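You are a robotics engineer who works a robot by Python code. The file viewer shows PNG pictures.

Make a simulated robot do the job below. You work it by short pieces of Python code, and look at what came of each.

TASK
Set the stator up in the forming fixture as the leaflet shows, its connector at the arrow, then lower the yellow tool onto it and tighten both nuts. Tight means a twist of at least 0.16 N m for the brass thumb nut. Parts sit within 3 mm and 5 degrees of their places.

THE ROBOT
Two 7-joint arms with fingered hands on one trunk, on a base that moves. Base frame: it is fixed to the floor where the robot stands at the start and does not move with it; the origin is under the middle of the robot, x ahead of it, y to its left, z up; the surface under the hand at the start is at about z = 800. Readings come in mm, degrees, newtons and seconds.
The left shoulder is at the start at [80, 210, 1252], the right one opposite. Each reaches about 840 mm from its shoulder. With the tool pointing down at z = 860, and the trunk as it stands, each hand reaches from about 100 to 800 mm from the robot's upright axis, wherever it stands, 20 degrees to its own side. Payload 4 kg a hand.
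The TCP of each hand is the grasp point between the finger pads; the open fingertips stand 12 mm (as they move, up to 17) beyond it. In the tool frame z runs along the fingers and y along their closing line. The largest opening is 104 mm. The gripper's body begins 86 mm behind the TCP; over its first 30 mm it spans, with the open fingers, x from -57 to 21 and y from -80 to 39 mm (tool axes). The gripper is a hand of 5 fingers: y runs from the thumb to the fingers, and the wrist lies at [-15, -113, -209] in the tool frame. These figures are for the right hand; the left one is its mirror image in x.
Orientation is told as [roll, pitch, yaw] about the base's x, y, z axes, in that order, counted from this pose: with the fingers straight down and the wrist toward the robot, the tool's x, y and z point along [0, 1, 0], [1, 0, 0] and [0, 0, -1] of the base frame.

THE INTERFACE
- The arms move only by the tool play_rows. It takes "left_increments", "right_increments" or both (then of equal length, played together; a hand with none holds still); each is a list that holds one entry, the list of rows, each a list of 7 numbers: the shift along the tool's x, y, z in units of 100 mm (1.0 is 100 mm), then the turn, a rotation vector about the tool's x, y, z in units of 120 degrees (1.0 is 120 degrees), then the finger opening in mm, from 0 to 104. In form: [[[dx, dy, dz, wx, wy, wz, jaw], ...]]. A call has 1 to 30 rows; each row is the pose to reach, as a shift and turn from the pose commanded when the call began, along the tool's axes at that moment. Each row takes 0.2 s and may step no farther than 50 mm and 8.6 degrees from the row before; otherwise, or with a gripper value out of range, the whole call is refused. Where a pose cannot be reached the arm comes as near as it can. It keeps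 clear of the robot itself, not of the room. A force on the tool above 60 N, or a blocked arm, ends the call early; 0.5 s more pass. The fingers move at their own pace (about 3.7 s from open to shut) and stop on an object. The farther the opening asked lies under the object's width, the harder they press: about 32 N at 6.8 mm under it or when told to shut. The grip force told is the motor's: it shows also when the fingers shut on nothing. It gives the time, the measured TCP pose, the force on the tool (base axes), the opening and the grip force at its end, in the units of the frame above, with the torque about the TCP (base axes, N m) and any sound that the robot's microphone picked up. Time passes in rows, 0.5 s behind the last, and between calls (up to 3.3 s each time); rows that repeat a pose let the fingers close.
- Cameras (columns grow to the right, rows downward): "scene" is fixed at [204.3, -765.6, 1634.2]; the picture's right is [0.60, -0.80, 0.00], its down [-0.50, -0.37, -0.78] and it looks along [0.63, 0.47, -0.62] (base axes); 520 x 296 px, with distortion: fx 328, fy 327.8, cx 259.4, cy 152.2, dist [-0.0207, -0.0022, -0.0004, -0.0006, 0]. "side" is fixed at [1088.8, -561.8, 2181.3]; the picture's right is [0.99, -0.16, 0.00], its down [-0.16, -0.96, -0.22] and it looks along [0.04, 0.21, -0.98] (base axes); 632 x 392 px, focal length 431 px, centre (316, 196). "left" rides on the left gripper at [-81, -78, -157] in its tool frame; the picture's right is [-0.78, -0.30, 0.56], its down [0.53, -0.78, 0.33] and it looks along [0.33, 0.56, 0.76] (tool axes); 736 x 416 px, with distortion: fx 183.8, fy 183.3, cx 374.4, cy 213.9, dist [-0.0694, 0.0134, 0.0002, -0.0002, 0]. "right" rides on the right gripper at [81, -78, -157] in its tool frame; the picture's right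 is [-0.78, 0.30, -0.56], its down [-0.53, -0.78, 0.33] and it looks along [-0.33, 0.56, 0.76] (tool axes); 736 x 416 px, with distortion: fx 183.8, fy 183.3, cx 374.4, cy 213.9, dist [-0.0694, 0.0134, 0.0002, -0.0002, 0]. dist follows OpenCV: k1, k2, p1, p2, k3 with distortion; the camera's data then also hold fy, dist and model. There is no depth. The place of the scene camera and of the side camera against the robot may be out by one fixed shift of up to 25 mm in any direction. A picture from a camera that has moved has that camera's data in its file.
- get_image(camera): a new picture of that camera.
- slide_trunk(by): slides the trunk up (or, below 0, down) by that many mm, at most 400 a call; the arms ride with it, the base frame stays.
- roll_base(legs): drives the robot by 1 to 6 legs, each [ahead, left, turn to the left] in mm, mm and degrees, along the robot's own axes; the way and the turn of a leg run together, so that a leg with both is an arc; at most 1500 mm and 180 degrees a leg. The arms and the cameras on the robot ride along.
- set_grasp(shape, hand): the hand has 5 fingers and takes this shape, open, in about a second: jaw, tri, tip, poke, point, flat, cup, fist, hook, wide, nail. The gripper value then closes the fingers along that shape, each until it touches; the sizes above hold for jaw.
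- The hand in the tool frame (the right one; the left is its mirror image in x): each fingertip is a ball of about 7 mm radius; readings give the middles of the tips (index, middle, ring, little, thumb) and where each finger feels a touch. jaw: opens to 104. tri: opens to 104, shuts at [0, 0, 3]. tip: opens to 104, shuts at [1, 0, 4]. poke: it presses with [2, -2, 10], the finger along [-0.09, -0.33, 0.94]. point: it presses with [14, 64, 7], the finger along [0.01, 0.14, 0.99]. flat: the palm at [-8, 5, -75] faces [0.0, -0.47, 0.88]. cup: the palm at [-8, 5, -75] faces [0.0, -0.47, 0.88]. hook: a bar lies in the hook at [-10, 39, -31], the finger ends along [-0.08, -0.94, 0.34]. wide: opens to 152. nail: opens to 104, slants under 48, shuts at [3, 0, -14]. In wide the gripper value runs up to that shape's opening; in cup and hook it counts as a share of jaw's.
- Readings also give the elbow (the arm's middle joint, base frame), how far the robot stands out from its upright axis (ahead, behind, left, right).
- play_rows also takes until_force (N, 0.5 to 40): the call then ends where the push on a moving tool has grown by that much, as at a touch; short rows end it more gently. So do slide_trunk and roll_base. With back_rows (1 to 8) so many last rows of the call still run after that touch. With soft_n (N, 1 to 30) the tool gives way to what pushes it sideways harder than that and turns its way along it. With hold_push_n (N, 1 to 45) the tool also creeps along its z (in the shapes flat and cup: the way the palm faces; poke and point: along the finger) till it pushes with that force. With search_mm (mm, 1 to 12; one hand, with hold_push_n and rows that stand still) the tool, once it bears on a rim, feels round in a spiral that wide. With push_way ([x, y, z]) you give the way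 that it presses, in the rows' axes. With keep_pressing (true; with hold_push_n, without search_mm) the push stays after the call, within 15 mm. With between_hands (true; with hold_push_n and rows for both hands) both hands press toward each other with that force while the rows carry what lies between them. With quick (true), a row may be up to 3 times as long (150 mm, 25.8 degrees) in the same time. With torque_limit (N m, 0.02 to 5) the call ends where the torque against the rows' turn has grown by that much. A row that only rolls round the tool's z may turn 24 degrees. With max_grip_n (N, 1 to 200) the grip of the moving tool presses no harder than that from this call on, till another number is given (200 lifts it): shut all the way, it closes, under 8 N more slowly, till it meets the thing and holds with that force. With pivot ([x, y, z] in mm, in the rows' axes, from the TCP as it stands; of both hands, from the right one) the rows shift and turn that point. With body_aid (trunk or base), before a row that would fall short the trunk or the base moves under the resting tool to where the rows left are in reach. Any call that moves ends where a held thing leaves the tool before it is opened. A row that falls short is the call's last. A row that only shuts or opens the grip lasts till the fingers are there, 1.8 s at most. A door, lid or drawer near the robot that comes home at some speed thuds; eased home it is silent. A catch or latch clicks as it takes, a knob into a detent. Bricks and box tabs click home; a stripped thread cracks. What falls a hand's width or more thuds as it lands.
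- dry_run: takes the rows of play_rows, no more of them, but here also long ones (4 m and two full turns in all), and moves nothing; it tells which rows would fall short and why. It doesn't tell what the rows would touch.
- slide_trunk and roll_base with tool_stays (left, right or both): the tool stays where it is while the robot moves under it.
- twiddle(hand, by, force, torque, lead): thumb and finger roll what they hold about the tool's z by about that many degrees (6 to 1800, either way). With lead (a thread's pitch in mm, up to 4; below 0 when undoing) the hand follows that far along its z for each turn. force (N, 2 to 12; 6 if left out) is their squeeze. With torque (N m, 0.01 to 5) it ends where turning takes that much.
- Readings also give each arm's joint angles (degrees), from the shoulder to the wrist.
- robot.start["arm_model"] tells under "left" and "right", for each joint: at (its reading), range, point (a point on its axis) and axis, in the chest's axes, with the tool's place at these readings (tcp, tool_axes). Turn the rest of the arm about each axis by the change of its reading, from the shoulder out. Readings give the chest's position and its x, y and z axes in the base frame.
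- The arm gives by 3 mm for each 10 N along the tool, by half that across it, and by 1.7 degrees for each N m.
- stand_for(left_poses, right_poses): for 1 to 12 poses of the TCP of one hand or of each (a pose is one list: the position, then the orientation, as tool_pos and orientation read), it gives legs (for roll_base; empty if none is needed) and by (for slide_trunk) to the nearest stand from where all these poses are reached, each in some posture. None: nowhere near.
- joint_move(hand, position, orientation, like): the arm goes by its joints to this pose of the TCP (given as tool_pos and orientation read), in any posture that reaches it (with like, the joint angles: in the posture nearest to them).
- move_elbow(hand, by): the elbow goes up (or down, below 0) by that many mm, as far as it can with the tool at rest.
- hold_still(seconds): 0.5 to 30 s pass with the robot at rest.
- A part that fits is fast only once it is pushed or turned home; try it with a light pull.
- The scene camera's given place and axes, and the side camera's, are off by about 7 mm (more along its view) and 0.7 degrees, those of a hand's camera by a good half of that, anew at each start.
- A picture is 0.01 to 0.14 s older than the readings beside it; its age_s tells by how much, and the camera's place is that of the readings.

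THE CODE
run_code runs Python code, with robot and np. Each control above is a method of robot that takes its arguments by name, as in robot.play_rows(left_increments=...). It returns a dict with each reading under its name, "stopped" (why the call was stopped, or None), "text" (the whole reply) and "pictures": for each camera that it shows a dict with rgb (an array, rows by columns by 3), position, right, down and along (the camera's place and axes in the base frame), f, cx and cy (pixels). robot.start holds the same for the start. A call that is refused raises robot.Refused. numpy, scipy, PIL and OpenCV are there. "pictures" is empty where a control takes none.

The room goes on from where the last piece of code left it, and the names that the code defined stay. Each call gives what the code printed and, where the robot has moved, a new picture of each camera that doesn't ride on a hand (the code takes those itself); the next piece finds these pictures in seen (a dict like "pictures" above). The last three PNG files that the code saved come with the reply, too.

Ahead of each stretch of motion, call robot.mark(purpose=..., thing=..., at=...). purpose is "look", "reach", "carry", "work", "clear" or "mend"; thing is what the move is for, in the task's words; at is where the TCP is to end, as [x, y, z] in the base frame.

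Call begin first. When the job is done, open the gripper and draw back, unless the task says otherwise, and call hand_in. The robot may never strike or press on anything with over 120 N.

Request:
begin()

```text
The code runs in /workdir/runs/start0.
time_s: 0.0
left_tool_pos: [476.5, 146.6, 1064.7]
left_orientation: [0.0, 0.0, 0.0]
left_ft_force: [0.5, -0.3, 0.1]
left_torque: [0.01, -0.03, 0.0]
left_opening: 103.7
left_finger_force: 0.1
left_shape: jaw
left_fingertips: [[-6.4, 57.8, 3.4], [10.5, 58.6, 3.8], [28.0, 60.3, -0.1], [42.7, 57.4, -19.1], [0.1, -59.7, 2.6]]
left_joint angles: [-10.7, 36.7, 1.3, 115.6, -7.1, -115.4, 4.2]
left_elbow: [239.2, 177.0, 998.0]
right_tool_pos: [515.3, -291.6, 1129.4]
right_orientation: [0.0, 0.1, 0.0]
right_ft_force: [-0.2, -0.8, -0.6]
right_torque: [-0.03, -0.01, -0.02]
right_opening: 103.5
right_finger_force: 0.1
right_shape: jaw
right_fingertips: [[6.4, 57.7, 3.5], [-11.1, 59.1, 3.9], [-28.2, 58.8, 0.1], [-43.0, 56.8, -18.9], [-0.6, -59.1, 2.2]]
right_joint angles: [31.7, 55.4, -18.6, 102.5, 27.5, -115.4, 5.3]
right_elbow: [280.4, -338.8, 1064.2]
trunk travel left (down, up): [-627.0, 213.0]
robot x, y, heading: [2.4, 1.5, 0.3]
stands out: [592.0, 270.0, 285.0, 402.0]
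chest position: [3.1, -1.8, 1251.9]
chest axes: [[1.0, 0.0, -0.0027], [0.0, 1.0, 0.0006], [0.0027, -0.0006, 1.0]]
at 0 s; pictures: scene, side
```

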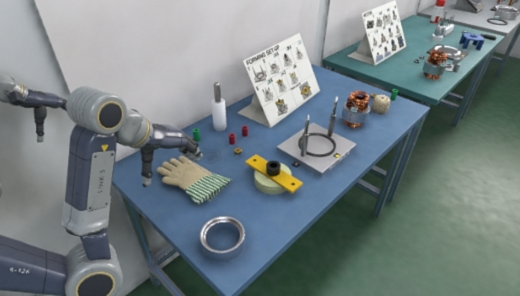

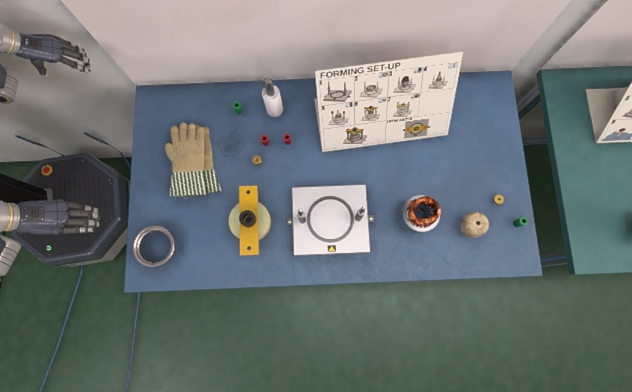

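```python
from PIL import Image
import cv2
print(robot.start.keys())
def save(rgb,name,crop=None,s=1):
    im=Image.fromarray(np.asarray(rgb).astype(np.uint8))
    if crop: im=im.crop(crop)
    if s!=1: im=im.resize((int(im.width*s),int(im.height*s)),Image.BICUBIC)
    im.save(name)
P=robot.start['pictures']
for k,v in P.items():
    print(k,{a:b for a,b in v.items() if a!='rgb'})
save(P['side']['rgb'],'a.png',(300,40,480,165),7)
save(P['side']['rgb'],'b.png',(120,60,560,300),3.4)
save(P['scene']['rgb'],'c.png',(130,20,440,280),4.5)
print(robot.start['arm_model'])
```

```text
dict_keys(['stopped', 'text', 'time_s', 'left_tool_pos', 'left_orientation', 'left_ft_force', 'left_torque', 'left_opening', 'left_finger_force', 'left_shape', 'left_fingertips', 'left_joint angles', 'left_elbow', 'right_tool_pos', 'right_orientation', 'right_ft_force', 'right_torque', 'right_opening', 'right_finger_force', 'right_shape', 'right_fingertips', 'right_joint angles', 'right_elbow', 'trunk travel left (down, up)', 'robot x, y, heading', 'stands out', 'chest position', 'chest axes', 'pictures', 'arm_model'])
scene {'position': array([ 204.3, -765.6, 1634.2]), 'right': array([ 0.5969, -0.8023,  0.    ]), 'down': array([-0.5009, -0.3727, -0.7811]), 'along': array([ 0.6267,  0.4663, -0.6244]), 'f': 328.0, 'cx': 259.4, 'cy': 152.2, 'fy': 327.8, 'dist': array([-0.0207, -0.0022, -0.0004, -0.0006,  0.    ]), 'model': 'radial', 'age_s': 0.043}
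right {'position': array([ 438.2, -211.1, 1285.2]), 'right': array([ 0.2965, -0.7761,  0.5566]), 'down': array([-0.7778, -0.5343, -0.3308]), 'along': array([ 0.5542, -0.3348, -0.762 ]), 'f': 183.8, 'cx': 374.4, 'cy': 213.9, 'fy': 183.3, 'dist': array([-0.0694,  0.0134,  0.0002, -0.0002,  0.    ]), 'model': 'radial', 'age_s': 0.042}
left {'position': array([ 399.6,   66.4, 1221. ]), 'right': array([-0.2971, -0.7757, -0.5568]), 'down': array([-0.778 ,  0.5347, -0.3299]), 'along': array([ 0.5536,  0.3351, -0.7623]), 'f': 183.8, 'cx': 374.4, 'cy': 213.9, 'fy': 183.3, 'dist': array([-0.0694,  0.0134,  0.0002, -0.0002,  0.    ]), 'model': 'radial', 'age_s': 0.021}
side {'position': array([1088.8, -561.8, 2181.3]), 'right': array([ 0.9867, -0.1624,  0.    ]), 'down': array([-0.1585, -0.9631, -0.2176]), 'along': array([ 0.0353,  0.2147, -0.976 ]), 'f': 431.2, 'cx': 316.0, 'cy': 196.0, 'age_s': 0.114}
{'left': {'at': [-10.66, 36.74, 1.26, 115.6, -7.1, -115.43, 4.22], 'range': [[-107.0, 107.0], [-66.0, 124.0], [-147.0, 147.0], [2.0, 147.0], [-164.0, 164.0], [-115.0, 115.0], [-172.0, 172.0]], 'point': [[76.5, 210.8, 70.2], [76.7, 210.8, 0.2], [129.8, 200.8, -71.8], [237.9, 180.0, -251.7], [264.3, 176.7, -157.4], [357.6, 163.3, 23.6], [400.0, 163.3, -32.2]], 'axis': [[-0.0027, 0.0006, 1.0], [-0.185, -0.9827, 0.0001], [-0.59, 0.1111, 0.7997], [-0.1676, -0.9858, 0.0133], [-0.4573, 0.0658, -0.8869], [-0.0584, -0.9973, -0.0438], [-0.6051, 0.0005, 0.7962]], 'slides': [False, False, False, False, False, False, False], 'tcp': [471.9, 148.2, -185.2], 'tool_axes': [[-0.0001, 1.0, -0.0007], [1.0, 0.0001, 0.0041], [0.0041, -0.0007, -1.0]]}, 'right': {'at': [31.67, 55.42, -18.63, 102.53, 27.48, -115.43, 5.29], 'range': [[-107.0, 107.0], [-66.0, 124.0], [-147.0, 147.0], [2.0, 147.0], [-164.0, 164.0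], [-115.0, 115.0], [-172.0, 172.0]], 'point': [[76.5, -209.2, 70.4], [76.7, -209.2, 0.4], [139.9, -248.2, -50.5], [274.9, -338.8, -184.8], [302.2, -322.3, -92.1], [395.3, -305.1, 88.6], [437.7, -305.1, 32.9]], 'axis': [[0.0027, -0.0006, -1.0], [-0.5251, -0.8511, -0.0009], [0.7022, -0.4327, -0.5654], [-0.344, -0.9015, 0.2627], [0.4561, 0.0841, 0.8859], [0.0736, -0.9957, 0.0567], [0.6051, -0.0006, -0.7961]], 'slides': [False, False, False, False, False, False, False], 'tcp': [509.6, -290.3, -120.2], 'tool_axes': [[-0.0001, 1.0, -0.0008], [1.0, 0.0001, 0.0041], [0.0041, -0.0008, -1.0]]}}
at 0 s; pictures: a.png, b.png, c.png
```

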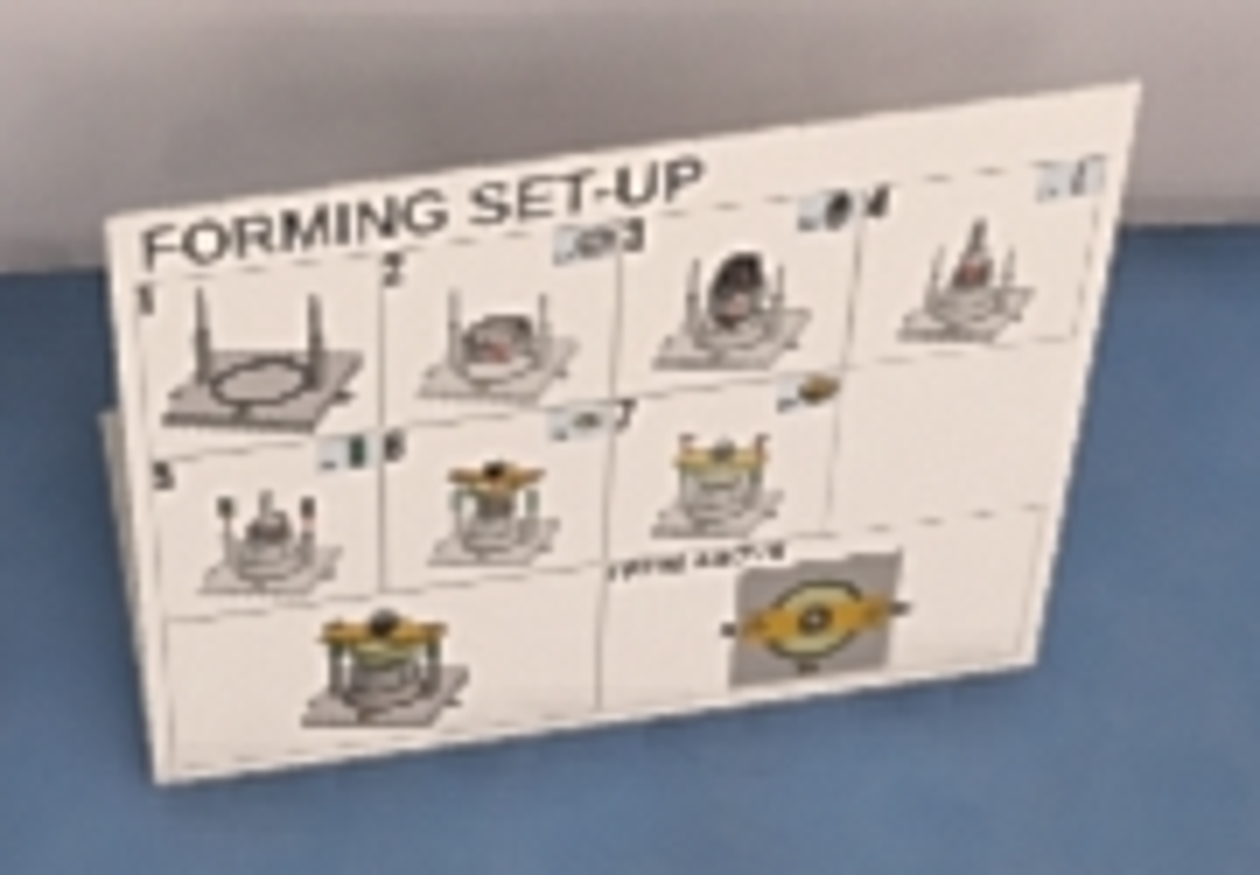

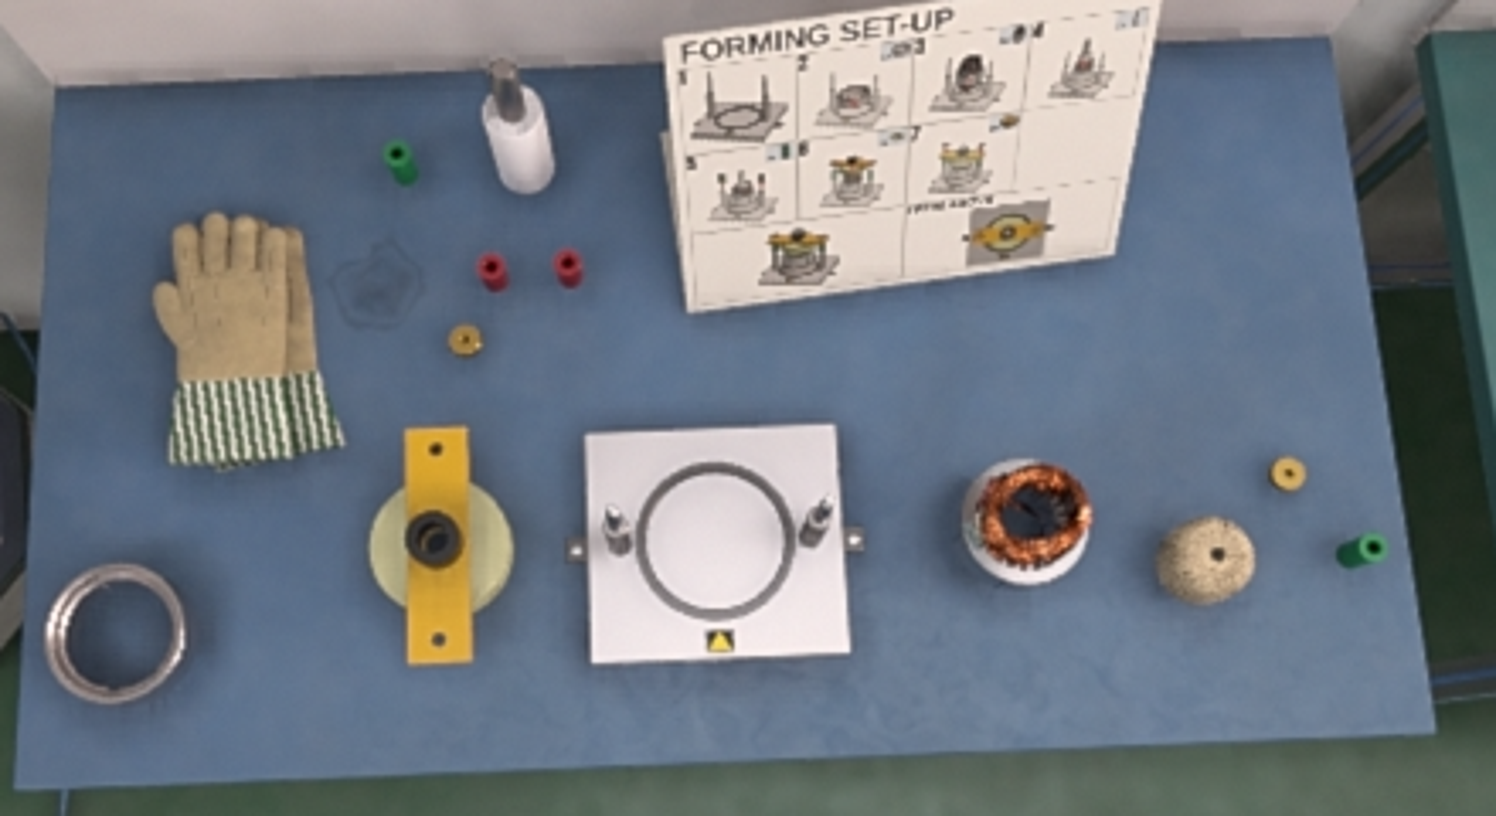

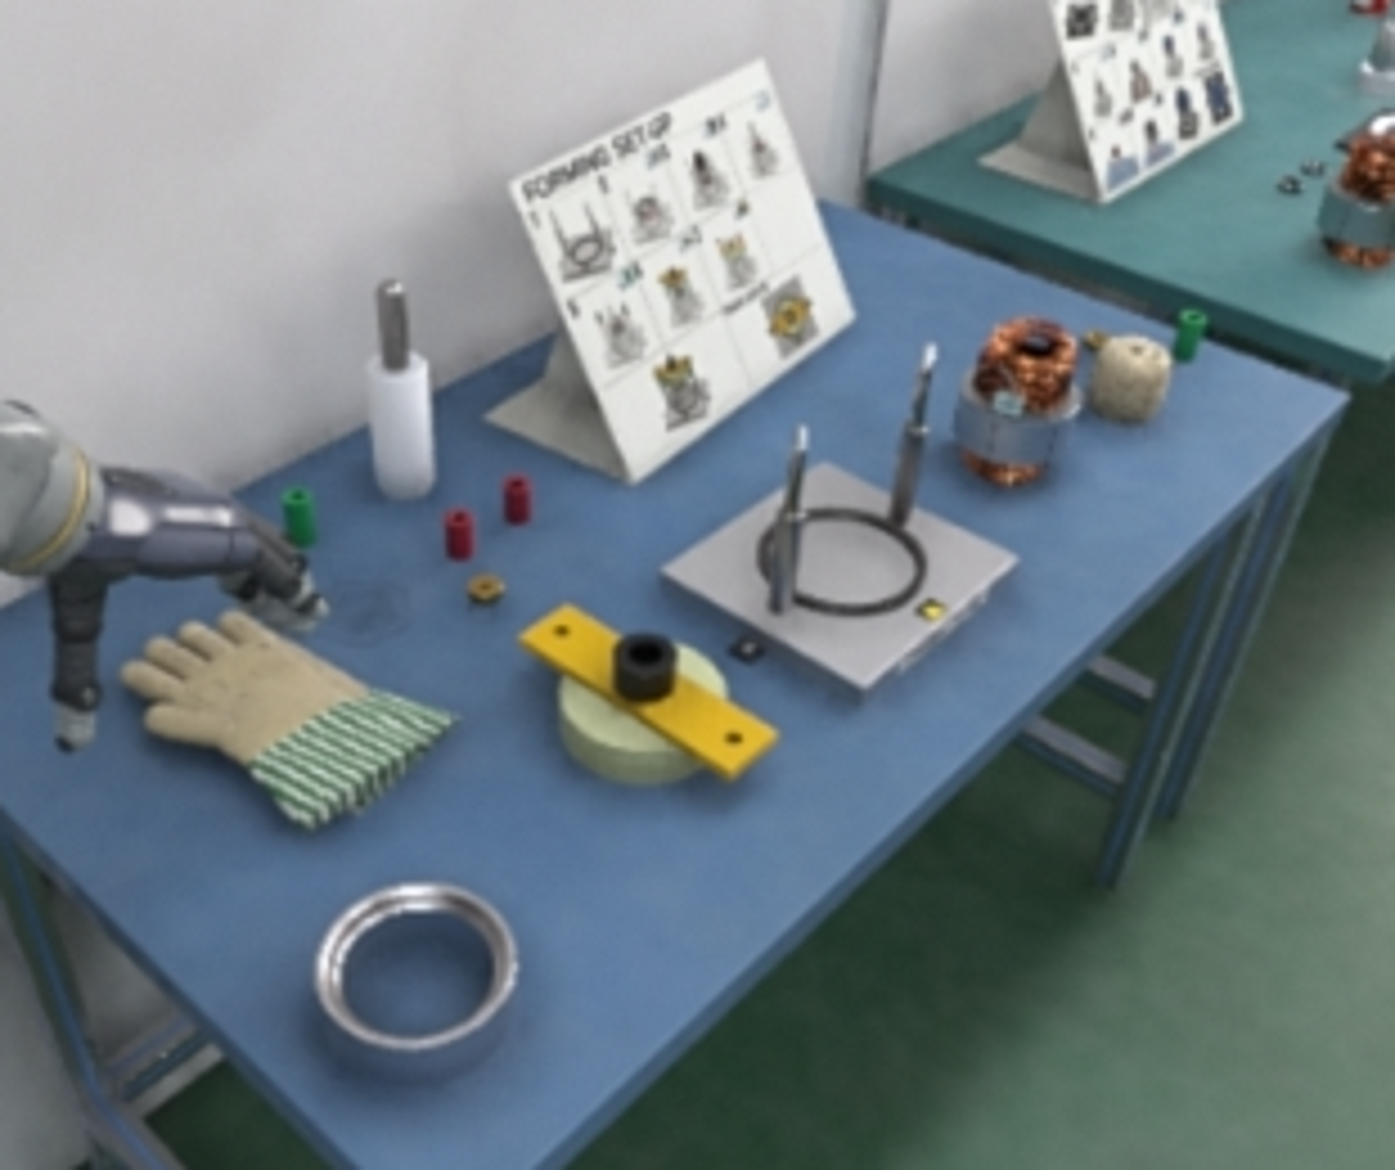

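```python
from scipy.spatial.transform import Rotation as Rot
from scipy.optimize import least_squares
np.set_printoptions(precision=1,suppress=True,linewidth=160)
def K_(c): return np.array([[c['f'],0,c['cx']],[0,c.get('fy',c['f']),c['cy']],[0,0,1.]])
def Rc(c): return np.array([c['right'],c['down'],c['along']],float)
def ray(c,u,v):
    d=np.array(c.get('dist',np.zeros(5)),float)
    p=cv2.undistortPointsIter(np.array([[[u,v]]],float),K_(c),d,None,None,(cv2.TERM_CRITERIA_COUNT|cv2.TERM_CRITERIA_EPS,100,1e-9))[0,0]
    r=Rc(c).T@np.array([p[0],p[1],1]); return r/np.linalg.norm(r)
def atz(c,u,v,z):
    r=ray(c,u,v); o=np.array(c['position'],float); return o+r*(z-o[2])/r[2]
def proj(c,X):
    X=np.atleast_2d(np.array(X,float)); q=(X-c['position'])@Rc(c).T
    x=q[:,0]/q[:,2]; y=q[:,1]/q[:,2]; k1,k2,p1,p2,k3=c.get('dist',np.zeros(5))
    r2=x*x+y*y; s=1+k1*r2+k2*r2**2+k3*r2**3
    xd=x*s+2*p1*x*y+p2*(r2+2*x*x); yd=y*s+p1*(r2+2*y*y)+2*p2*x*y
    return np.c_[c['f']*xd+c['cx'],c.get('fy',c['f'])*yd+c['cy']]
def tri(obs):
    A=np.zeros((3,3));b=np.zeros(3)
    for c,u,v in obs:
        r=ray(c,u,v);M=np.eye(3)-np.outer(r,r);A+=M;b+=M@c['position']
    X=np.linalg.solve(A,b)
    return X,[float(np.linalg.norm(np.cross(X-c['position'],ray(c,u,v)))) for c,u,v in obs]
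S=P['side'];C=P['scene']
sb=lambda x,y:(120+x/3.4-.5,60+y/3.4-.5)
cb=lambda x,y:(130+x/4.5-.5,20+y/4.5-.5)
pts={'plate FL':((591,662),(863,686)),'plate FR':((850,652),(1017,558)),'plate BR':((835,424),(822,463)),'plate BL':((585,435),(662,569)),
'arrow':((720,640),(932,609)),'postL':((612,508),(802,428)),'postR':((829,497),(930,345)),'tool h1':((436,449),(562,631)),'tool h2':((439,639),(734,738)),'knob':((433,538),(646,652)),
'ring':((115,633),(417,966)),'nut1':((465,340),(485,586)),'nut2':((1288,473),(1097,338)),'g1':((397,153),(297,495)),'g2':((1374,547),(1191,315)),'mandrel':((502,67),(390,286)),'stator':((1037,513),(1032,343)),'tableFR':((1436,732),(1349,398)),'r1':((491,265),(459,516)),'r2':((568,262),(517,482))}
for k,(a,b) in pts.items():
    X,e=tri([(S,*sb(*a)),(C,*cb(*b))]);print(k,X,np.round(e,1))
for k,a in {'FL':(15,788),'FR':(1436,732),'BL':(57,88),'BR':(1330,38),'leafL':(688,312),'leafR':(1115,254)}.items(): print(k,atz(S,*sb(*a),800))
save(P['left']['rgb'],'a.png',None,2);save(P['right']['rgb'],'b.png',None,2)
```

```text
plate FL [1036.1 -430.9  848. ] [7.6 7.6]
plate FR [1269.4 -459.6  846.9] [8. 8.]
plate BR [1294.8 -248.2  849.6] [8.4 8.4]
plate BL [1061.7 -221.3  852.3] [8.5 8.5]
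arrow [1155.  -431.3  849.8] [6.7 6.7]
postL [1078.2 -330.4 1029.4] [6.4 6.4]
postR [1251.4 -351.3 1031.8] [5.3 5.3]
tool h1 [ 924.8 -217.   871.9] [8.6 8.6]
tool h2 [ 905.6 -390.7  868.9] [7.5 7.5]
knob [ 915.6 -304.4  901.1] [8.5 8.5]
ring [ 615.7 -336.1  859.8] [8.5 8.5]
nut1 [ 961.3 -106.6  842. ] [9.9 9.9]
nut2 [1705.1 -362.8  843.6] [7.3 7.3]
g1 [924.4  76.7 881.4] [10.9 10.9]
g2 [1746.6 -445.6  880.7] [8.5 8.5]
mandrel [1043.2   59.3 1043.7] [8.3 8.3]
stator [1431.7 -379.5  963.3] [6.9 6.9]
tableFR [1788.7 -617.3  819.3] [6.8 6.8]
r1 [998.2 -46.9 869.9] [9.3 9.3]
r2 [1070.5  -55.4  870.3] [9.8 9.8]
FL [ 496.3 -461.6  800. ]
FR [1800.2 -624.8  800. ]
BL [585.4 233.  800. ]
BR [1886.1   75.8  800. ]
leafL [1183.2 -109.2  800. ]
leafR [1613.3 -118.5  800. ]
at 0 s; pictures: a.png, b.png
```

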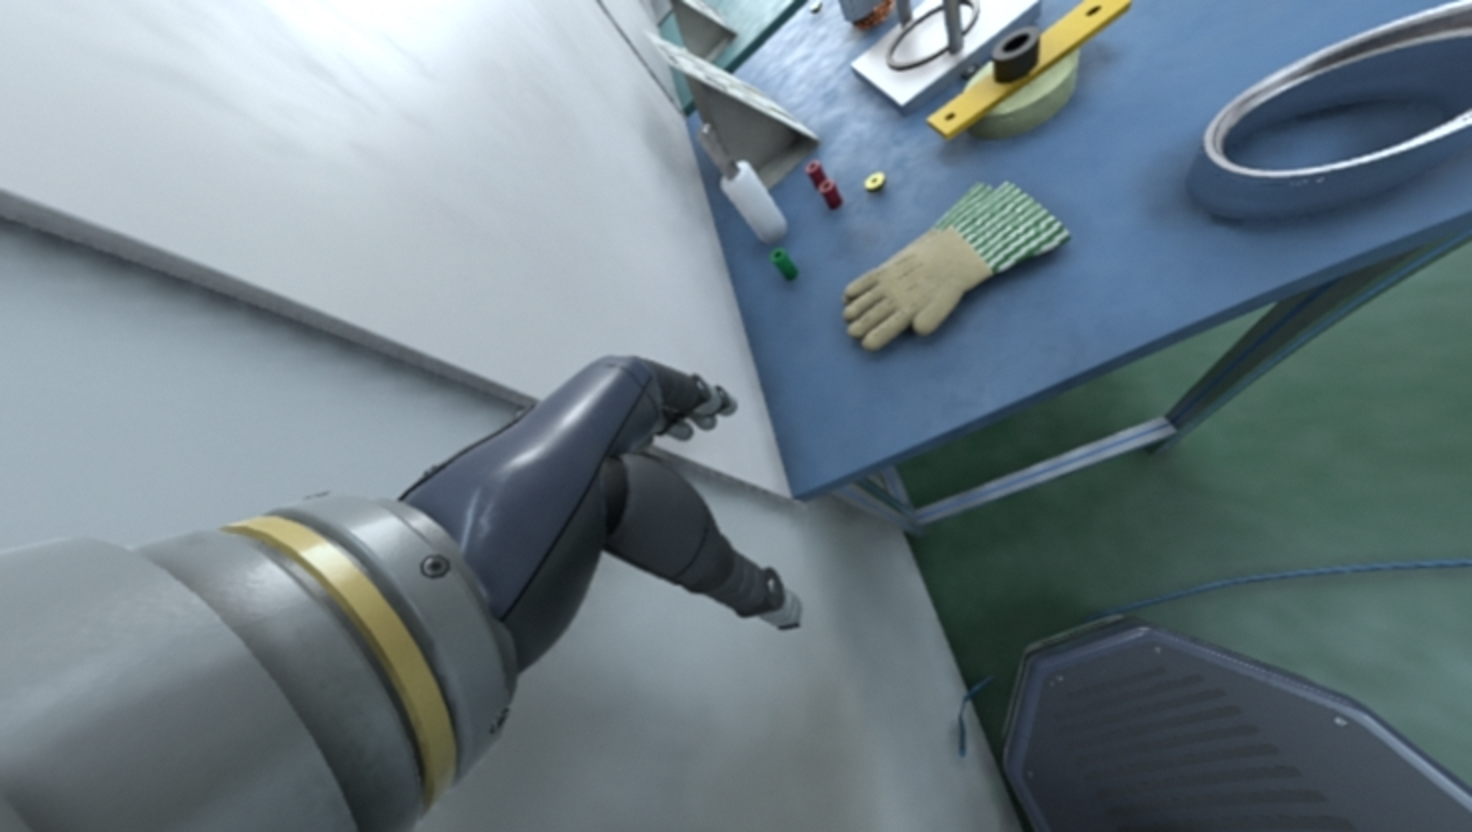

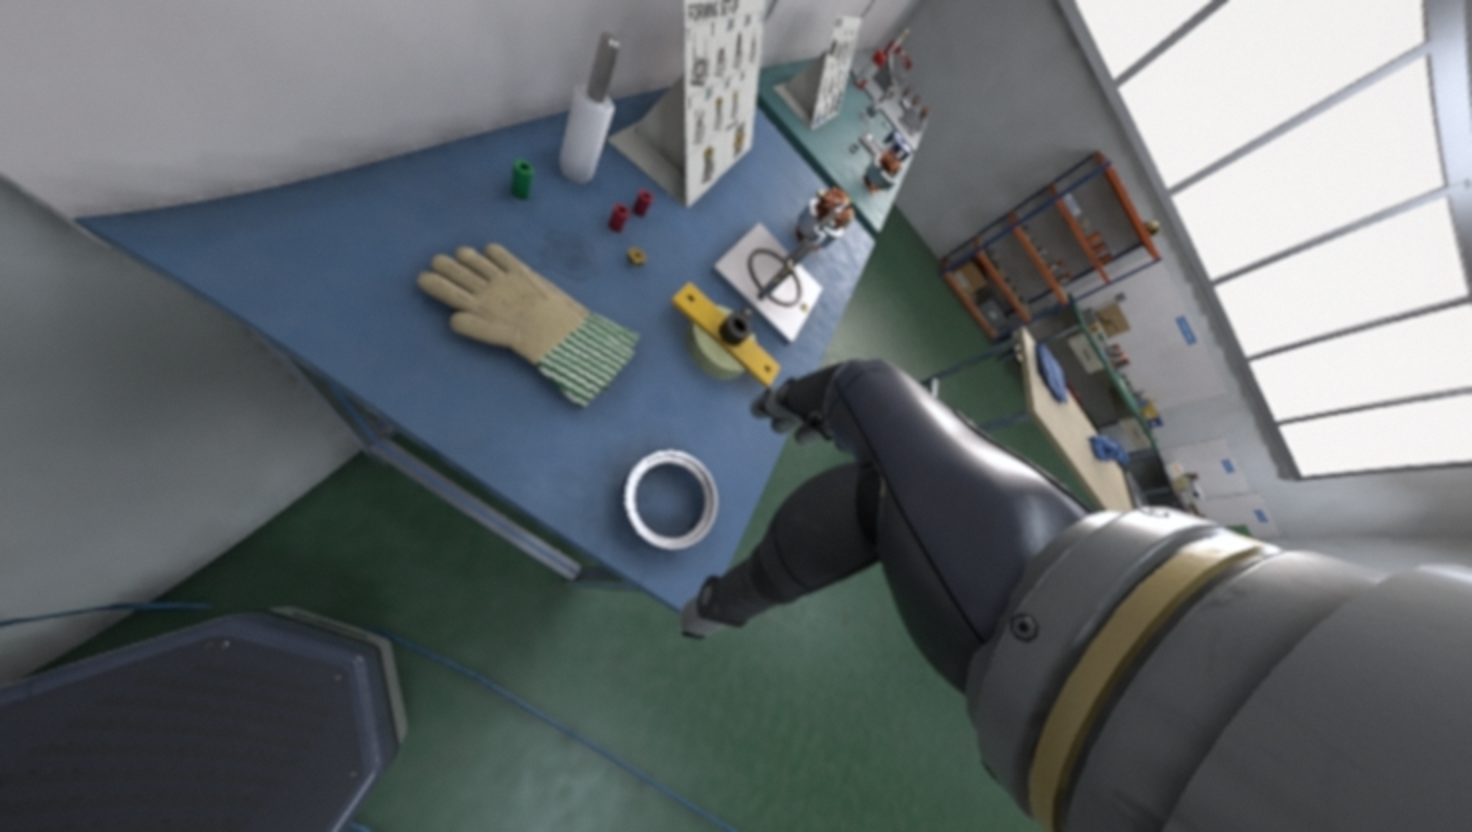

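```python
h2=lambda x,y:(x/2-.5,y/2-.5)
obsR={'plate FL':(790,341),'plate FR':(824,288),'plate BR':(759,223),'plate BL':(714,265),'arrow':(804,307),'tool h1':(691,299),'tool h2':(768,369),'knob':(739,323),'ring':(671,499),'nut1':(637,256),'g1':(523,165),'mandrel':(610,38),'r1':(621,209),'r2':(645,196),'stator':(836,203)}
obsL={'plate BR':(851,66),'plate BL':(902,106),'tool h1':(950,117),'tool h2':(1093,10),'knob':(1016,42),'nut1':(875,180),'g1':(778,255),'mandrel':(706,129),'r1':(826,186),'r2':(813,167)}
cams0=[S,C,P['right'],P['left']]
names=list(pts)
O=[]
for i,k in enumerate(names):
    O.append((0,i,sb(*pts[k][0])));O.append((1,i,cb(*pts[k][1])))
    if k in obsR:O.append((2,i,h2(*obsR[k])))
    if k in obsL:O.append((3,i,h2(*obsL[k])))
def adj(c,p):
    d=dict(c);R=Rot.from_rotvec(np.radians(p[3:6])).as_matrix()
    d['position']=np.array(c['position'])+p[:3]
    for a in('right','down','along'):d[a]=R@c[a]
    return d
X0=np.array([tri([(S,*sb(*a)),(C,*cb(*b))])[0] for a,b in pts.values()])
def res(p):
    sh=p[:3];cp=p[3:27].reshape(4,6).copy();X=p[27:].reshape(-1,3)
    r=[sh/14,cp[:2,:3].ravel()/6,cp[:2,3:].ravel()/.5,cp[2:,:3].ravel()/3,cp[2:,3:].ravel()/.3]
    cp[:2,:3]+=sh
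    cs=[adj(c,q) for c,q in zip(cams0,cp)]
    for ci,i,uv in O:r.append((proj(cs[ci],X[i])[0]-uv)/.5)
    return np.concatenate(r)
s=least_squares(res,np.r_[np.zeros(27),X0.ravel()],loss='soft_l1')
print(s.cost,s.x[:3],s.x[3:27].reshape(4,6))
W0=dict(zip(names,s.x[27:].reshape(-1,3)))
cp=s.x[3:27].reshape(4,6).copy();cp[:2,:3]+=s.x[:3];fixadj={'side':cp[0],'scene':cp[1]}
S1=adj(S,cp[0]);C1=adj(C,cp[1])
F0=np.mean([W0['plate '+k] for k in('FL','FR','BL','BR')],0)
d=W0['plate FR']+W0['plate BR']-W0['plate FL']-W0['plate BL'];ang=np.degrees(np.arctan2(d[1],d[0]));print(F0,ang)
U=np.array([np.cos(np.radians(ang)),np.sin(np.radians(ang)),0]);V=np.array([-U[1],U[0],0])
uv=lambda X:np.array([(X-F0)@U,(X-F0)@V,X[2]])
for k in names:print(k,W0[k],uv(W0[k]))
zt=W0['tableFR'][2]
for k,a in {'FL':(15,788),'FR':(1436,732),'BL':(57,88),'BR':(1330,38),'leafL':(688,312),'leafR':(1115,254)}.items(): X=atz(S1,*sb(*a),zt);print(k,X,uv(X))
for a,b in[((665,37),(508,185)),((1163,-28),(762,58))]:
    X,e=tri([(S1,*sb(*a)),(C1,*cb(*b))]);print('leaf top',uv(X),e)
a=robot.get_image(camera='side');b=robot.get_image(camera='side')
print(a.keys(),np.abs(a['pictures']['side']['rgb'].astype(float)-b['pictures']['side']['rgb']).mean(),a['text'])
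```

```text
20.16716808713496 [ -3.   -4.5 -20.6] [[-1.  -1.1  0.8  0.3  0.3  0.1]
 [ 0.4  0.3 -3.3 -0.6  0.1  0. ]
 [ 2.4 -0.3  0.1 -0.1 -0.2  0. ]
 [-2.2  0.5  0.5  0.   0.1 -0.1]]
[1157.1 -344.   821.1] -7.071412177956553
plate FL [1027.4 -435.   819.8] [-117.6 -106.3  819.8]
plate FR [1260.5 -464.8  822.1] [ 117.4 -107.2  822.1]
plate BR [1287.  -252.1  820.6] [117.6 107.2 820.6]
plate BL [1053.6 -224.   821.8] [-117.5  106.3  821.8]
arrow [1146.3 -435.5  822.4] [  0.6 -92.1 822.4]
postL [1069.8 -334.3 1001.6] [ -87.8   -1.2 1001.6]
postR [1244.  -354.4 1002.8] [  87.4    0.4 1002.8]
tool h1 [ 915.6 -221.7  844.4] [-254.7   91.6  844.4]
tool h2 [ 895.9 -396.6  844.7] [-252.8  -84.4  844.7]
knob [ 906.1 -309.2  875.5] [-253.4    3.6  875.5]
ring [ 605.4 -341.7  835.3] [-547.8  -65.7  835.3]
nut1 [ 952.2 -111.   814.2] [-232.   206.   814.2]
nut2 [1700.1 -365.5  811.5] [541.5  45.5 811.5]
g1 [916.   75.8 850.7] [-291.   386.9  850.7]
g2 [1742.1 -449.3  849. ] [593.5 -32.5 849. ]
mandrel [1034.7   55.6 1014.3] [-170.7  381.4 1014.3]
stator [1426.9 -381.8  929.6] [272.3  -4.4 929.6]
tableFR [1782.3 -621.   789.7] [ 654.5 -197.9  789.7]
r1 [989.8 -49.  839.6] [-202.4  272.2  839.6]
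r2 [1062.3  -57.5  838.5] [-129.3  272.6  838.5]
FL [ 487.5 -461.6  789.7] [-650.1 -199.1  789.7]
FR [1782.3 -620.7  789.7] [ 654.5 -197.7  789.7]
BL [573.3 232.2 789.7] [-650.3  499.9  789.7]
BR [1867.6   74.8  789.7] [653.5 503.1 789.7]
leafL [1170.4 -109.6  789.7] [-15.6 234.3 789.7]
leafR [1597.4 -118.6  789.7] [409.2 277.9 789.7]
leaf top [ -30.5  379.6 1063. ] [0.3935113027439827, 0.3935113027443088]
leaf top [ 383.5  418.8 1067. ] [1.178611278553122, 1.1786112785533485]
dict_keys(['stopped', 'text', 'taken', 'pictures']) 0.7993789287867046 taken
at 0 s; pictures: none, as the robot has not moved
```

```python
AM=robot.start['arm_model']
R0=np.array([[0,1,0],[1,0,0],[0,0,-1.]]).T
def ori2R(o): return Rot.from_euler('xyz',o,degrees=True).as_matrix()@R0
def R2ori(R): return Rot.from_matrix(R@R0.T).as_euler('xyz',degrees=True)
def rodr(a,t):
    K=np.array([[0,-a[2],a[1]],[a[2],0,-a[0]],[-a[1],a[0],0]]);return np.eye(3)+np.sin(t)*K+(1-np.cos(t))*K@K
_AM={h:dict(at=np.array(m['at']),pt=np.array(m['point']),ax=np.array(m['axis'])/np.linalg.norm(m['axis'],axis=1)[:,None],tcp=np.array(m['tcp']),R=np.array(m['tool_axes']).T,rg=np.array(m['range'])) for h,m in AM.items()}
def fk(h,q):
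    m=_AM[h];R=np.eye(3);t=np.zeros(3);ps=[]
    for i in range(7):
        p=m['pt'][i];ps.append(R@p+t);Ri=rodr(m['ax'][i],np.radians(q[i]-m['at'][i]))
        t=R@(p-Ri@p)+t;R=R@Ri
    return R@m['tcp']+t,R@m['R'],ps
def ik(h,p,R,q0=None):
    m=_AM[h];lo,hi=m['rg'].T
    q0=np.clip(m['at'] if q0 is None else q0,lo+1,hi-1)
    def f(q):
        a,b,ps=fk(h,q);return np.r_[a-p,Rot.from_matrix(b@R.T).as_rotvec()*200,(q-q0)*.01]
    s=least_squares(f,q0,bounds=(lo,hi),max_nfev=60)
    return s.x,np.linalg.norm(s.fun[:6])
def test(h,u,v,z,ori,su,sv,tz):
    p=np.array([v-sv,-(u-su),z-1252-tz]);q,e=ik(h,p,ori2R(ori));return q,e
T=[('ring','left',-548,-66,825,[0,0,45]),('ringP','left',0,0,850,[0,0,0]),('stat','right',272,-4,865,[0,0,-60]),('statP','right',0,0,890,[0,0,20]),
('mand','left',-171,381,990,[0,0,0]),('mand30','left',-171,381,990,[0,-30,0]),('mandP','left',0,0,1170,[0,0,-30]),('mandP30','left',0,0,1170,[0,-30,-60]),('g1','left',-291,387,835,[0,0,0]),('g1t','left',-291,387,835,[0,-25,0]),('g1P','left',-88,0,1050,[0,0,-20]),('g2','right',593,-32,835,[0,0,-40]),('g2P','right',88,0,1050,[0,0,20]),
('tool','left',-253,4,860,[0,0,0]),('toolP','left',0,0,1120,[0,0,-90]),('nut2','right',541,45,815,[0,0,-30])]
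for sv,tz in[(-420,100),(-380,100),(-380,-50)]:
    print(sv,tz)
    for n,h,u,v,z,o in T:
        q,e=test(h,u,v,z,o,-20,sv,tz);print('  ',n,round(e,1),q)
save(P['side']['rgb'],'a.png',(0,0,200,392),3)
for px in[(128,185),(128,232),(100,257),(95,158),(25,262),(10,250)]:print(px,atz(S1,*px,200),atz(S1,*px,300))
print(tri([(S1,47,171),(P['left'],*h2(1340,720))]))
```

```text
-420 100
   ring 0.0 [ 24.9   6.5  31.9  77.2   5.7 -46.7 -15.4]
   ringP 0.0 [-29.8   6.7 -15.2  81.  -26.7 -62.6  52.5]
   stat 0.0 [ 24.   -2.3 -24.8  92.1 -34.2 -73.1  65.8]
   statP 0.0 [ 10.4   0.  -39.9  95.   -6.6 -58.7  11.1]
   mand 24.6 [ -4.3  73.6   1.2   2.   -5.9 -34.6   7.4]
   mand30 0.0 [ -6.4  52.2   6.1  26.5 -21.  -12.3  17.1]
   mandP 0.0 [ -27.2   39.    -6.4  112.3    2.1 -114.3    5.1]
   mandP30 0.0 [-14.1  17.4   4.  120.   44.2 -84.  -31.9]
   g1 81.5 [  6.2  59.5   5.4   2.    1.8 -15.2 -11.3]
   g1t 61.1 [  7.2  54.1 -14.5   2.  -14.8   7.1  25.3]
   g1P 0.0 [-16.6  11.   -4.2 118.1   0.2 -92.2   1.1]
   g2 0.0 [ 62.7  24.2  -7.9  57.   16.5 -46.  -22.2]
   g2P 0.0 [ 21.7  10.9 -36.  120.4   8.9 -92.1  -0.8]
   tool 0.0 [ -2.9  -8.7  10.3  96.7   7.1 -51.6  -9.3]
   toolP 0.0 [ -18.7   39.1    0.8   94.5   38.5 -114.9  -49.3]
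   nut2 0.0 [ 54.8  28.1 -14.1  48.2  19.7 -40.3 -21.2]
-380 100
   ring 0.0 [ 25.    1.7  35.7  81.4  11.4 -47.5 -21.1]
   ringP 0.0 [-30.8   1.2 -18.4  86.3 -29.7 -64.7  56.7]
   stat 0.0 [ 22.9 -10.7 -20.7  98.6 -36.4 -70.1  63.8]
   statP 0.0 [  7.3  -8.5 -36.5 100.9 -11.  -57.6  10.1]
   mand 0.0 [ -4.7  69.    2.3  11.8  -5.9 -44.1   6. ]
   mand30 0.0 [ -6.9  41.1   3.7  45.1 -14.1 -19.8  12.7]
   mandP 0.0 [  -2.    44.9  -41.5  119.4   21.8 -115.    30.3]
   mandP30 0.0 [-13.8  11.2   1.4 127.9  43.  -83.9 -29.1]
   g1 50.6 [  6.8  58.9   8.1   2.    1.4 -17.9 -14. ]
   g1t 29.3 [  8.3  52.2 -16.3   2.  -19.    9.2  30.8]
   g1P 0.0 [-18.1   4.4  -6.1 125.4  -2.1 -93.    3.6]
   g2 0.0 [ 65.5  20.   -3.6  62.4  18.7 -48.9 -29.8]
   g2P 0.0 [ 19.    2.1 -33.1 127.9   4.6 -92.9  -3.8]
   tool 0.0 [ -3.6 -16.8  10.6 102.4   8.4 -49.3  -8.9]
   toolP 0.0 [ -15.1   34.4   -6.6  103.5   42.7 -115.   -42.4]
   nut2 0.0 [ 58.1  22.2 -10.2  55.9  20.6 -43.8 -28.1]
-380 -50
   ring 0.0 [ 27.2   8.6  35.5 105.1   6.3 -76.9 -18.5]
   ringP 0.0 [-32.8   9.9 -17.7 107.8 -24.8 -92.1  44.3]
   stat 0.0 [  24.2    0.5  -26.4  120.5  -32.4 -100.    50.3]
   statP 0.0 [  9.7   9.8 -47.3 120.2  -4.3 -91.7  18. ]
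   mand 0.0 [ -5.1  75.6   2.7  27.9  -5.2 -66.7   4.1]
   mand30 0.0 [ -6.   48.2   1.3  62.8  -7.3 -44.3   6.4]
   mandP 0.0 [   7.3   89.2  -46.2  108.    65.5 -115.    53.5]
   mandP30 0.0 [ -22.    50.4    9.9  125.6   40.2 -115.    -9.3]
   g1 2.7 [  7.3  73.5   7.6   2.   -0.4 -38.6 -11.6]
   g1t 0.0 [  7.3  46.4   3.7  38.7  17.6 -25.  -23.1]
   g1P 0.0 [  24.8   61.2  -54.3  127.8   45.8 -115.    48.3]
   g2 0.0 [ 65.3  25.1  -3.1  84.9  14.8 -75.5 -21.3]
   g2P 0.0 [  33.3   57.7  -50.8  130.4   48.7 -115.    40.4]
   tool 0.0 [ -0.9  -7.1  11.  125.7   7.1 -82.3  -8.2]
   toolP 0.0 [   1.3   65.9  -27.1   98.3   73.8 -115.   -15.1]
   nut2 0.0 [ 57.9  25.2  -8.5  80.9  15.7 -70.9 -19.5]
(128, 185) [280.   70.6 200. ] [321.   38.1 300. ]
(128, 232) [ 265.7 -152.6  200. ] [ 307.5 -173.7  300. ]
(100, 257) [ 132.8 -246.5  200. ] [ 181.3 -262.9  300. ]
(95, 158) [132.6 229.6 200. ] [181.1 188.9 300. ]
(25, 262) [-204.4 -214.4  200. ] [-138.7 -232.4  300. ]
(10, 250) [-271.5 -148.6  200. ] [-202.4 -170.   300. ]
(array([276.5, -42.4, 821.5]), [1.5526341226208042, 1.5526341226208435])
at 0 s; pictures: a.png
```

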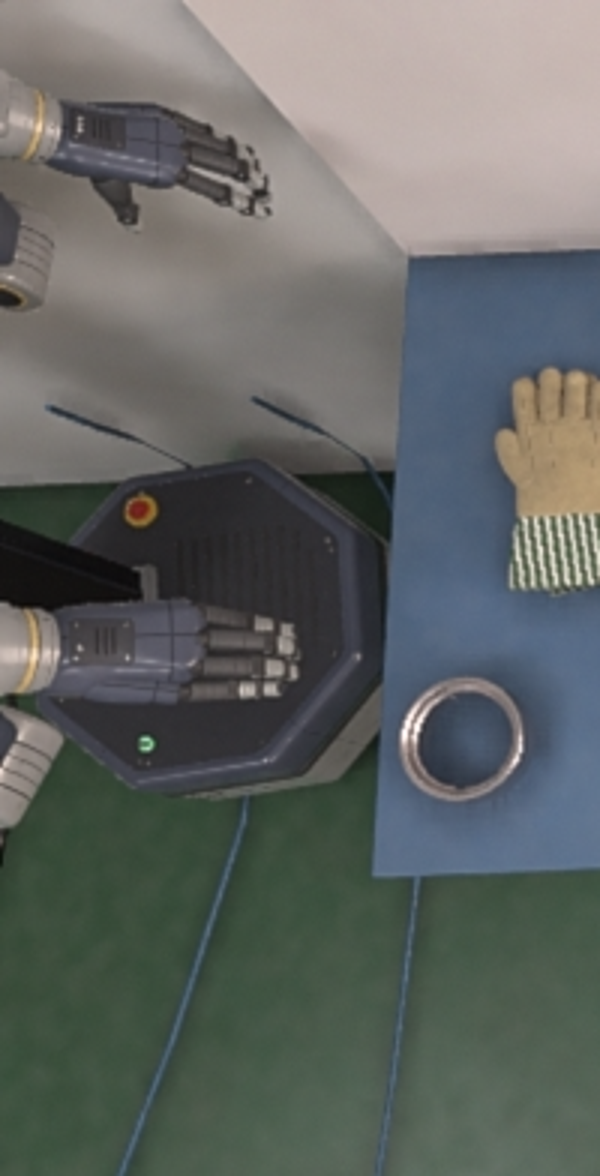

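```python
ST=dict(robot.start)
def upd(r,show=True):
    for k,v in r.items():
        if k not in('pictures',):ST[k]=v
    if show:print(r['text'])
    return r
SH={}
def snap(tag,cams=('left','right'),n=3):
    for c in cams:
        ims=[robot.get_image(camera=c)['pictures'][c] for _ in range(n)]
        d=dict(ims[-1]);d['rgb']=np.mean([i['rgb'] for i in ims],0);d['cam']=c
        if c in('left','right'):
            d['tp']=np.array(ST[c+'_tool_pos']);d['tR']=ori2R(ST[c+'_orientation']);d['tips']=np.array(ST[c+'_fingertips'])
        SH[tag+'_'+c]=d
snap('s0',('left','right','side','scene'),6)
robot.mark(purpose='reach',thing='the bench front, at the forming fixture',at=[340,-395,1165])
upd(robot.slide_trunk(by=100),False)
upd(robot.roll_base(legs=[[0,-400,0],[0,-710,83]]))
snap('s1',('left','right','side','scene'))
save(SH['s1_left']['rgb'],'a.png',None,2);save(SH['s1_right']['rgb'],'b.png',None,2)
```

```text
time_s: 8.1
left_tool_pos: [477.5, -76.7, 1164.1]
left_orientation: [0.0, 0.0, -0.1]
left_ft_force: [0.3, 0.2, -0.9]
left_torque: [-0.02, 0.03, 0.01]
left_opening: 103.7
left_finger_force: 0.0
left_shape: jaw
left_fingertips: [[-6.4, 57.8, 3.4], [10.5, 58.6, 3.8], [28.0, 60.3, -0.1], [42.7, 57.4, -19.1], [0.1, -59.7, 2.6]]
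left_joint angles: [-10.6, 36.8, 1.2, 115.7, -7.1, -115.6, 4.3]
left_elbow: [240.3, -43.0, 1103.0]
right_tool_pos: [514.9, -515.2, 1227.8]
right_orientation: [0.0, 0.1, -0.1]
right_ft_force: [0.6, -0.2, 1.1]
right_torque: [-0.04, 0.01, 0.01]
right_opening: 103.5
right_finger_force: 0.0
right_shape: jaw
right_fingertips: [[6.4, 57.7, 3.5], [-11.1, 59.1, 3.9], [-28.2, 58.8, 0.1], [-43.0, 56.8, -18.9], [-0.6, -59.1, 2.2]]
right_joint angles: [31.6, 55.4, -18.5, 102.7, 27.5, -115.6, 5.3]
right_elbow: [275.9, -563.3, 1165.5]
trunk travel left (down, up): [-727.0, 113.0]
robot x, y, heading: [-2.3, -226.3, -0.1]
stands out: [592.0, 270.0, 285.0, 401.0]
chest position: [5.0, -222.6, 1351.2]
chest axes: [[1.0, -0.0015, -0.0031], [0.0015, 1.0, 0.0], [0.0031, 0.0, 1.0]]
stops so far: 1
stopped in leg 1: the robot was blocked (the scanner: something stands in the base's way); the commanded pose is now the measured one
at 8 s; pictures: scene, side, a.png, b.png
```

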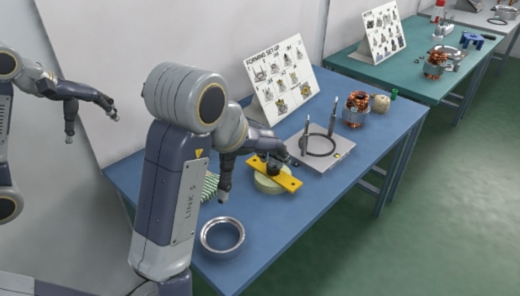

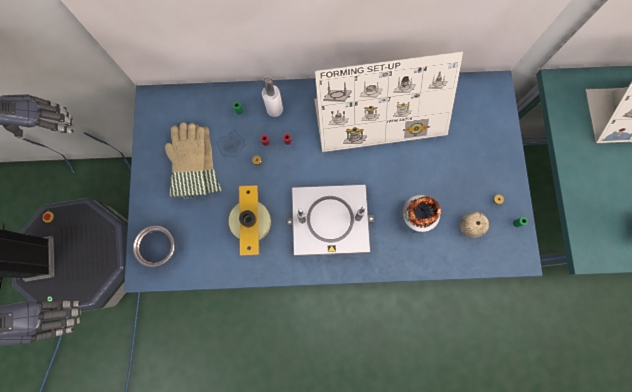

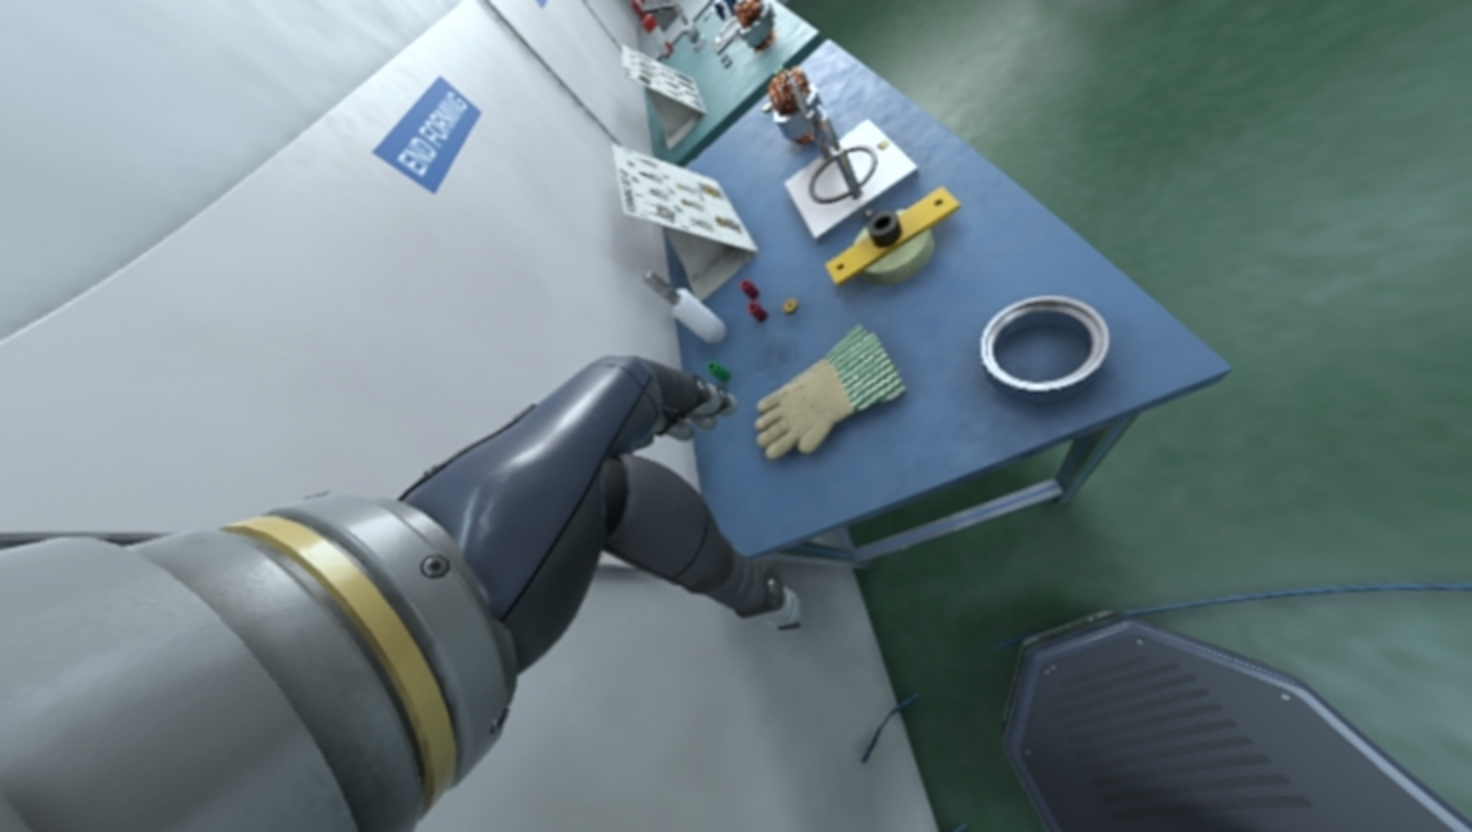

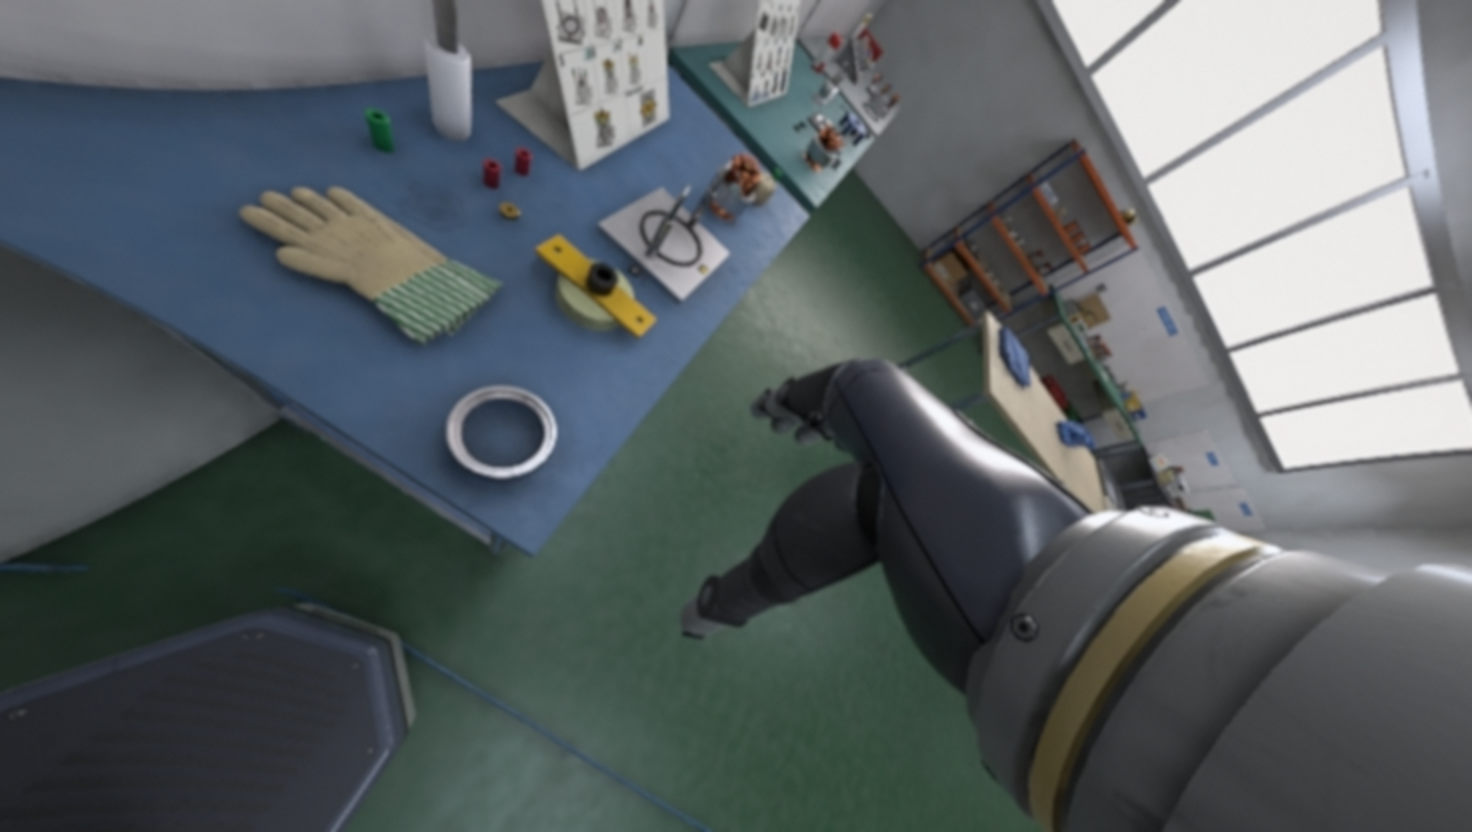

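```python
def ortho(c,x0,x1,y0,y1,z,res):
    xs=np.arange(x0,x1,res);ys=np.arange(y1,y0,-res);X,Y=np.meshgrid(xs,ys)
    Pn=np.c_[X.ravel(),Y.ravel(),np.full(X.size,z)];p=proj(c,Pn);q=(Pn-c['position'])@c['along'];p[q<=1]=-10
    p=np.clip(p,-100,5000)
    return cv2.remap(np.asarray(c['rgb'],np.float32),p[:,0].reshape(X.shape).astype(np.float32),p[:,1].reshape(X.shape).astype(np.float32),cv2.INTER_CUBIC).clip(0,255)
ims=[]
for k in['s0_side','s1_left','s1_right','s0_right']:
    im=np.ascontiguousarray((255*(ortho(SH[k],-1000,2200,-2400,600,0,4)/255)**.7).astype(np.uint8))
    f=lambda x,y:(int((x+1000)/4),int((600-y)/4))
    cv2.circle(im,f(0,-226),int(290/4),(255,0,0),1);cv2.circle(im,f(204,-766),4,(255,255,0),-1)
    cv2.polylines(im,[np.array([f(487,-462),f(1782,-620),f(1868,75),f(573,232)])],True,(255,255,0),1)
    ims.append(im)
save(np.vstack([np.hstack(ims[:2]),np.hstack(ims[2:])]),'a.png')
save(SH['s1_side']['rgb'],'b.png',(0,150,220,392),5)
Wp=lambda u,v,z:np.r_[(F0+U*u+V*v)[:2],z]
r=robot.stand_for(left_poses=[list(Wp(0,0,860))+[0,0,83]],right_poses=[list(Wp(272,0,870))+[0,0,83]]);print(r)
r=robot.stand_for(right_poses=[list(Wp(0,0,860))+[0,0,0]]);print(r)
r=robot.stand_for(right_poses=[list(Wp(593,-32,840))+[0,0,40]]);print(r)
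```

```text
{'stopped': None, 'text': 'legs: [[975.0, -375.0, 0.0], [0.0, 0.0, 15.0]]\nby: -100.0', 'legs': [[975.0, -375.0, 0.0], [0.0, 0.0, 15.0]], 'by': -100.0, 'pictures': {}}
{'stopped': None, 'text': 'legs: [[825.0, -375.0, 0.0], [0.0, 0.0, 30.0]]\nby: 0.0', 'legs': [[825.0, -375.0, 0.0], [0.0, 0.0, 30.0]], 'by': 0.0, 'pictures': {}}
{'stopped': None, 'text': 'legs: [[1125.0, -375.0, 0.0], [0.0, 0.0, 30.0]]\nby: -100.0', 'legs': [[1125.0, -375.0, 0.0], [0.0, 0.0, 30.0]], 'by': -100.0, 'pictures': {}}
at 8 s; pictures: scene, side, a.png, b.png
```

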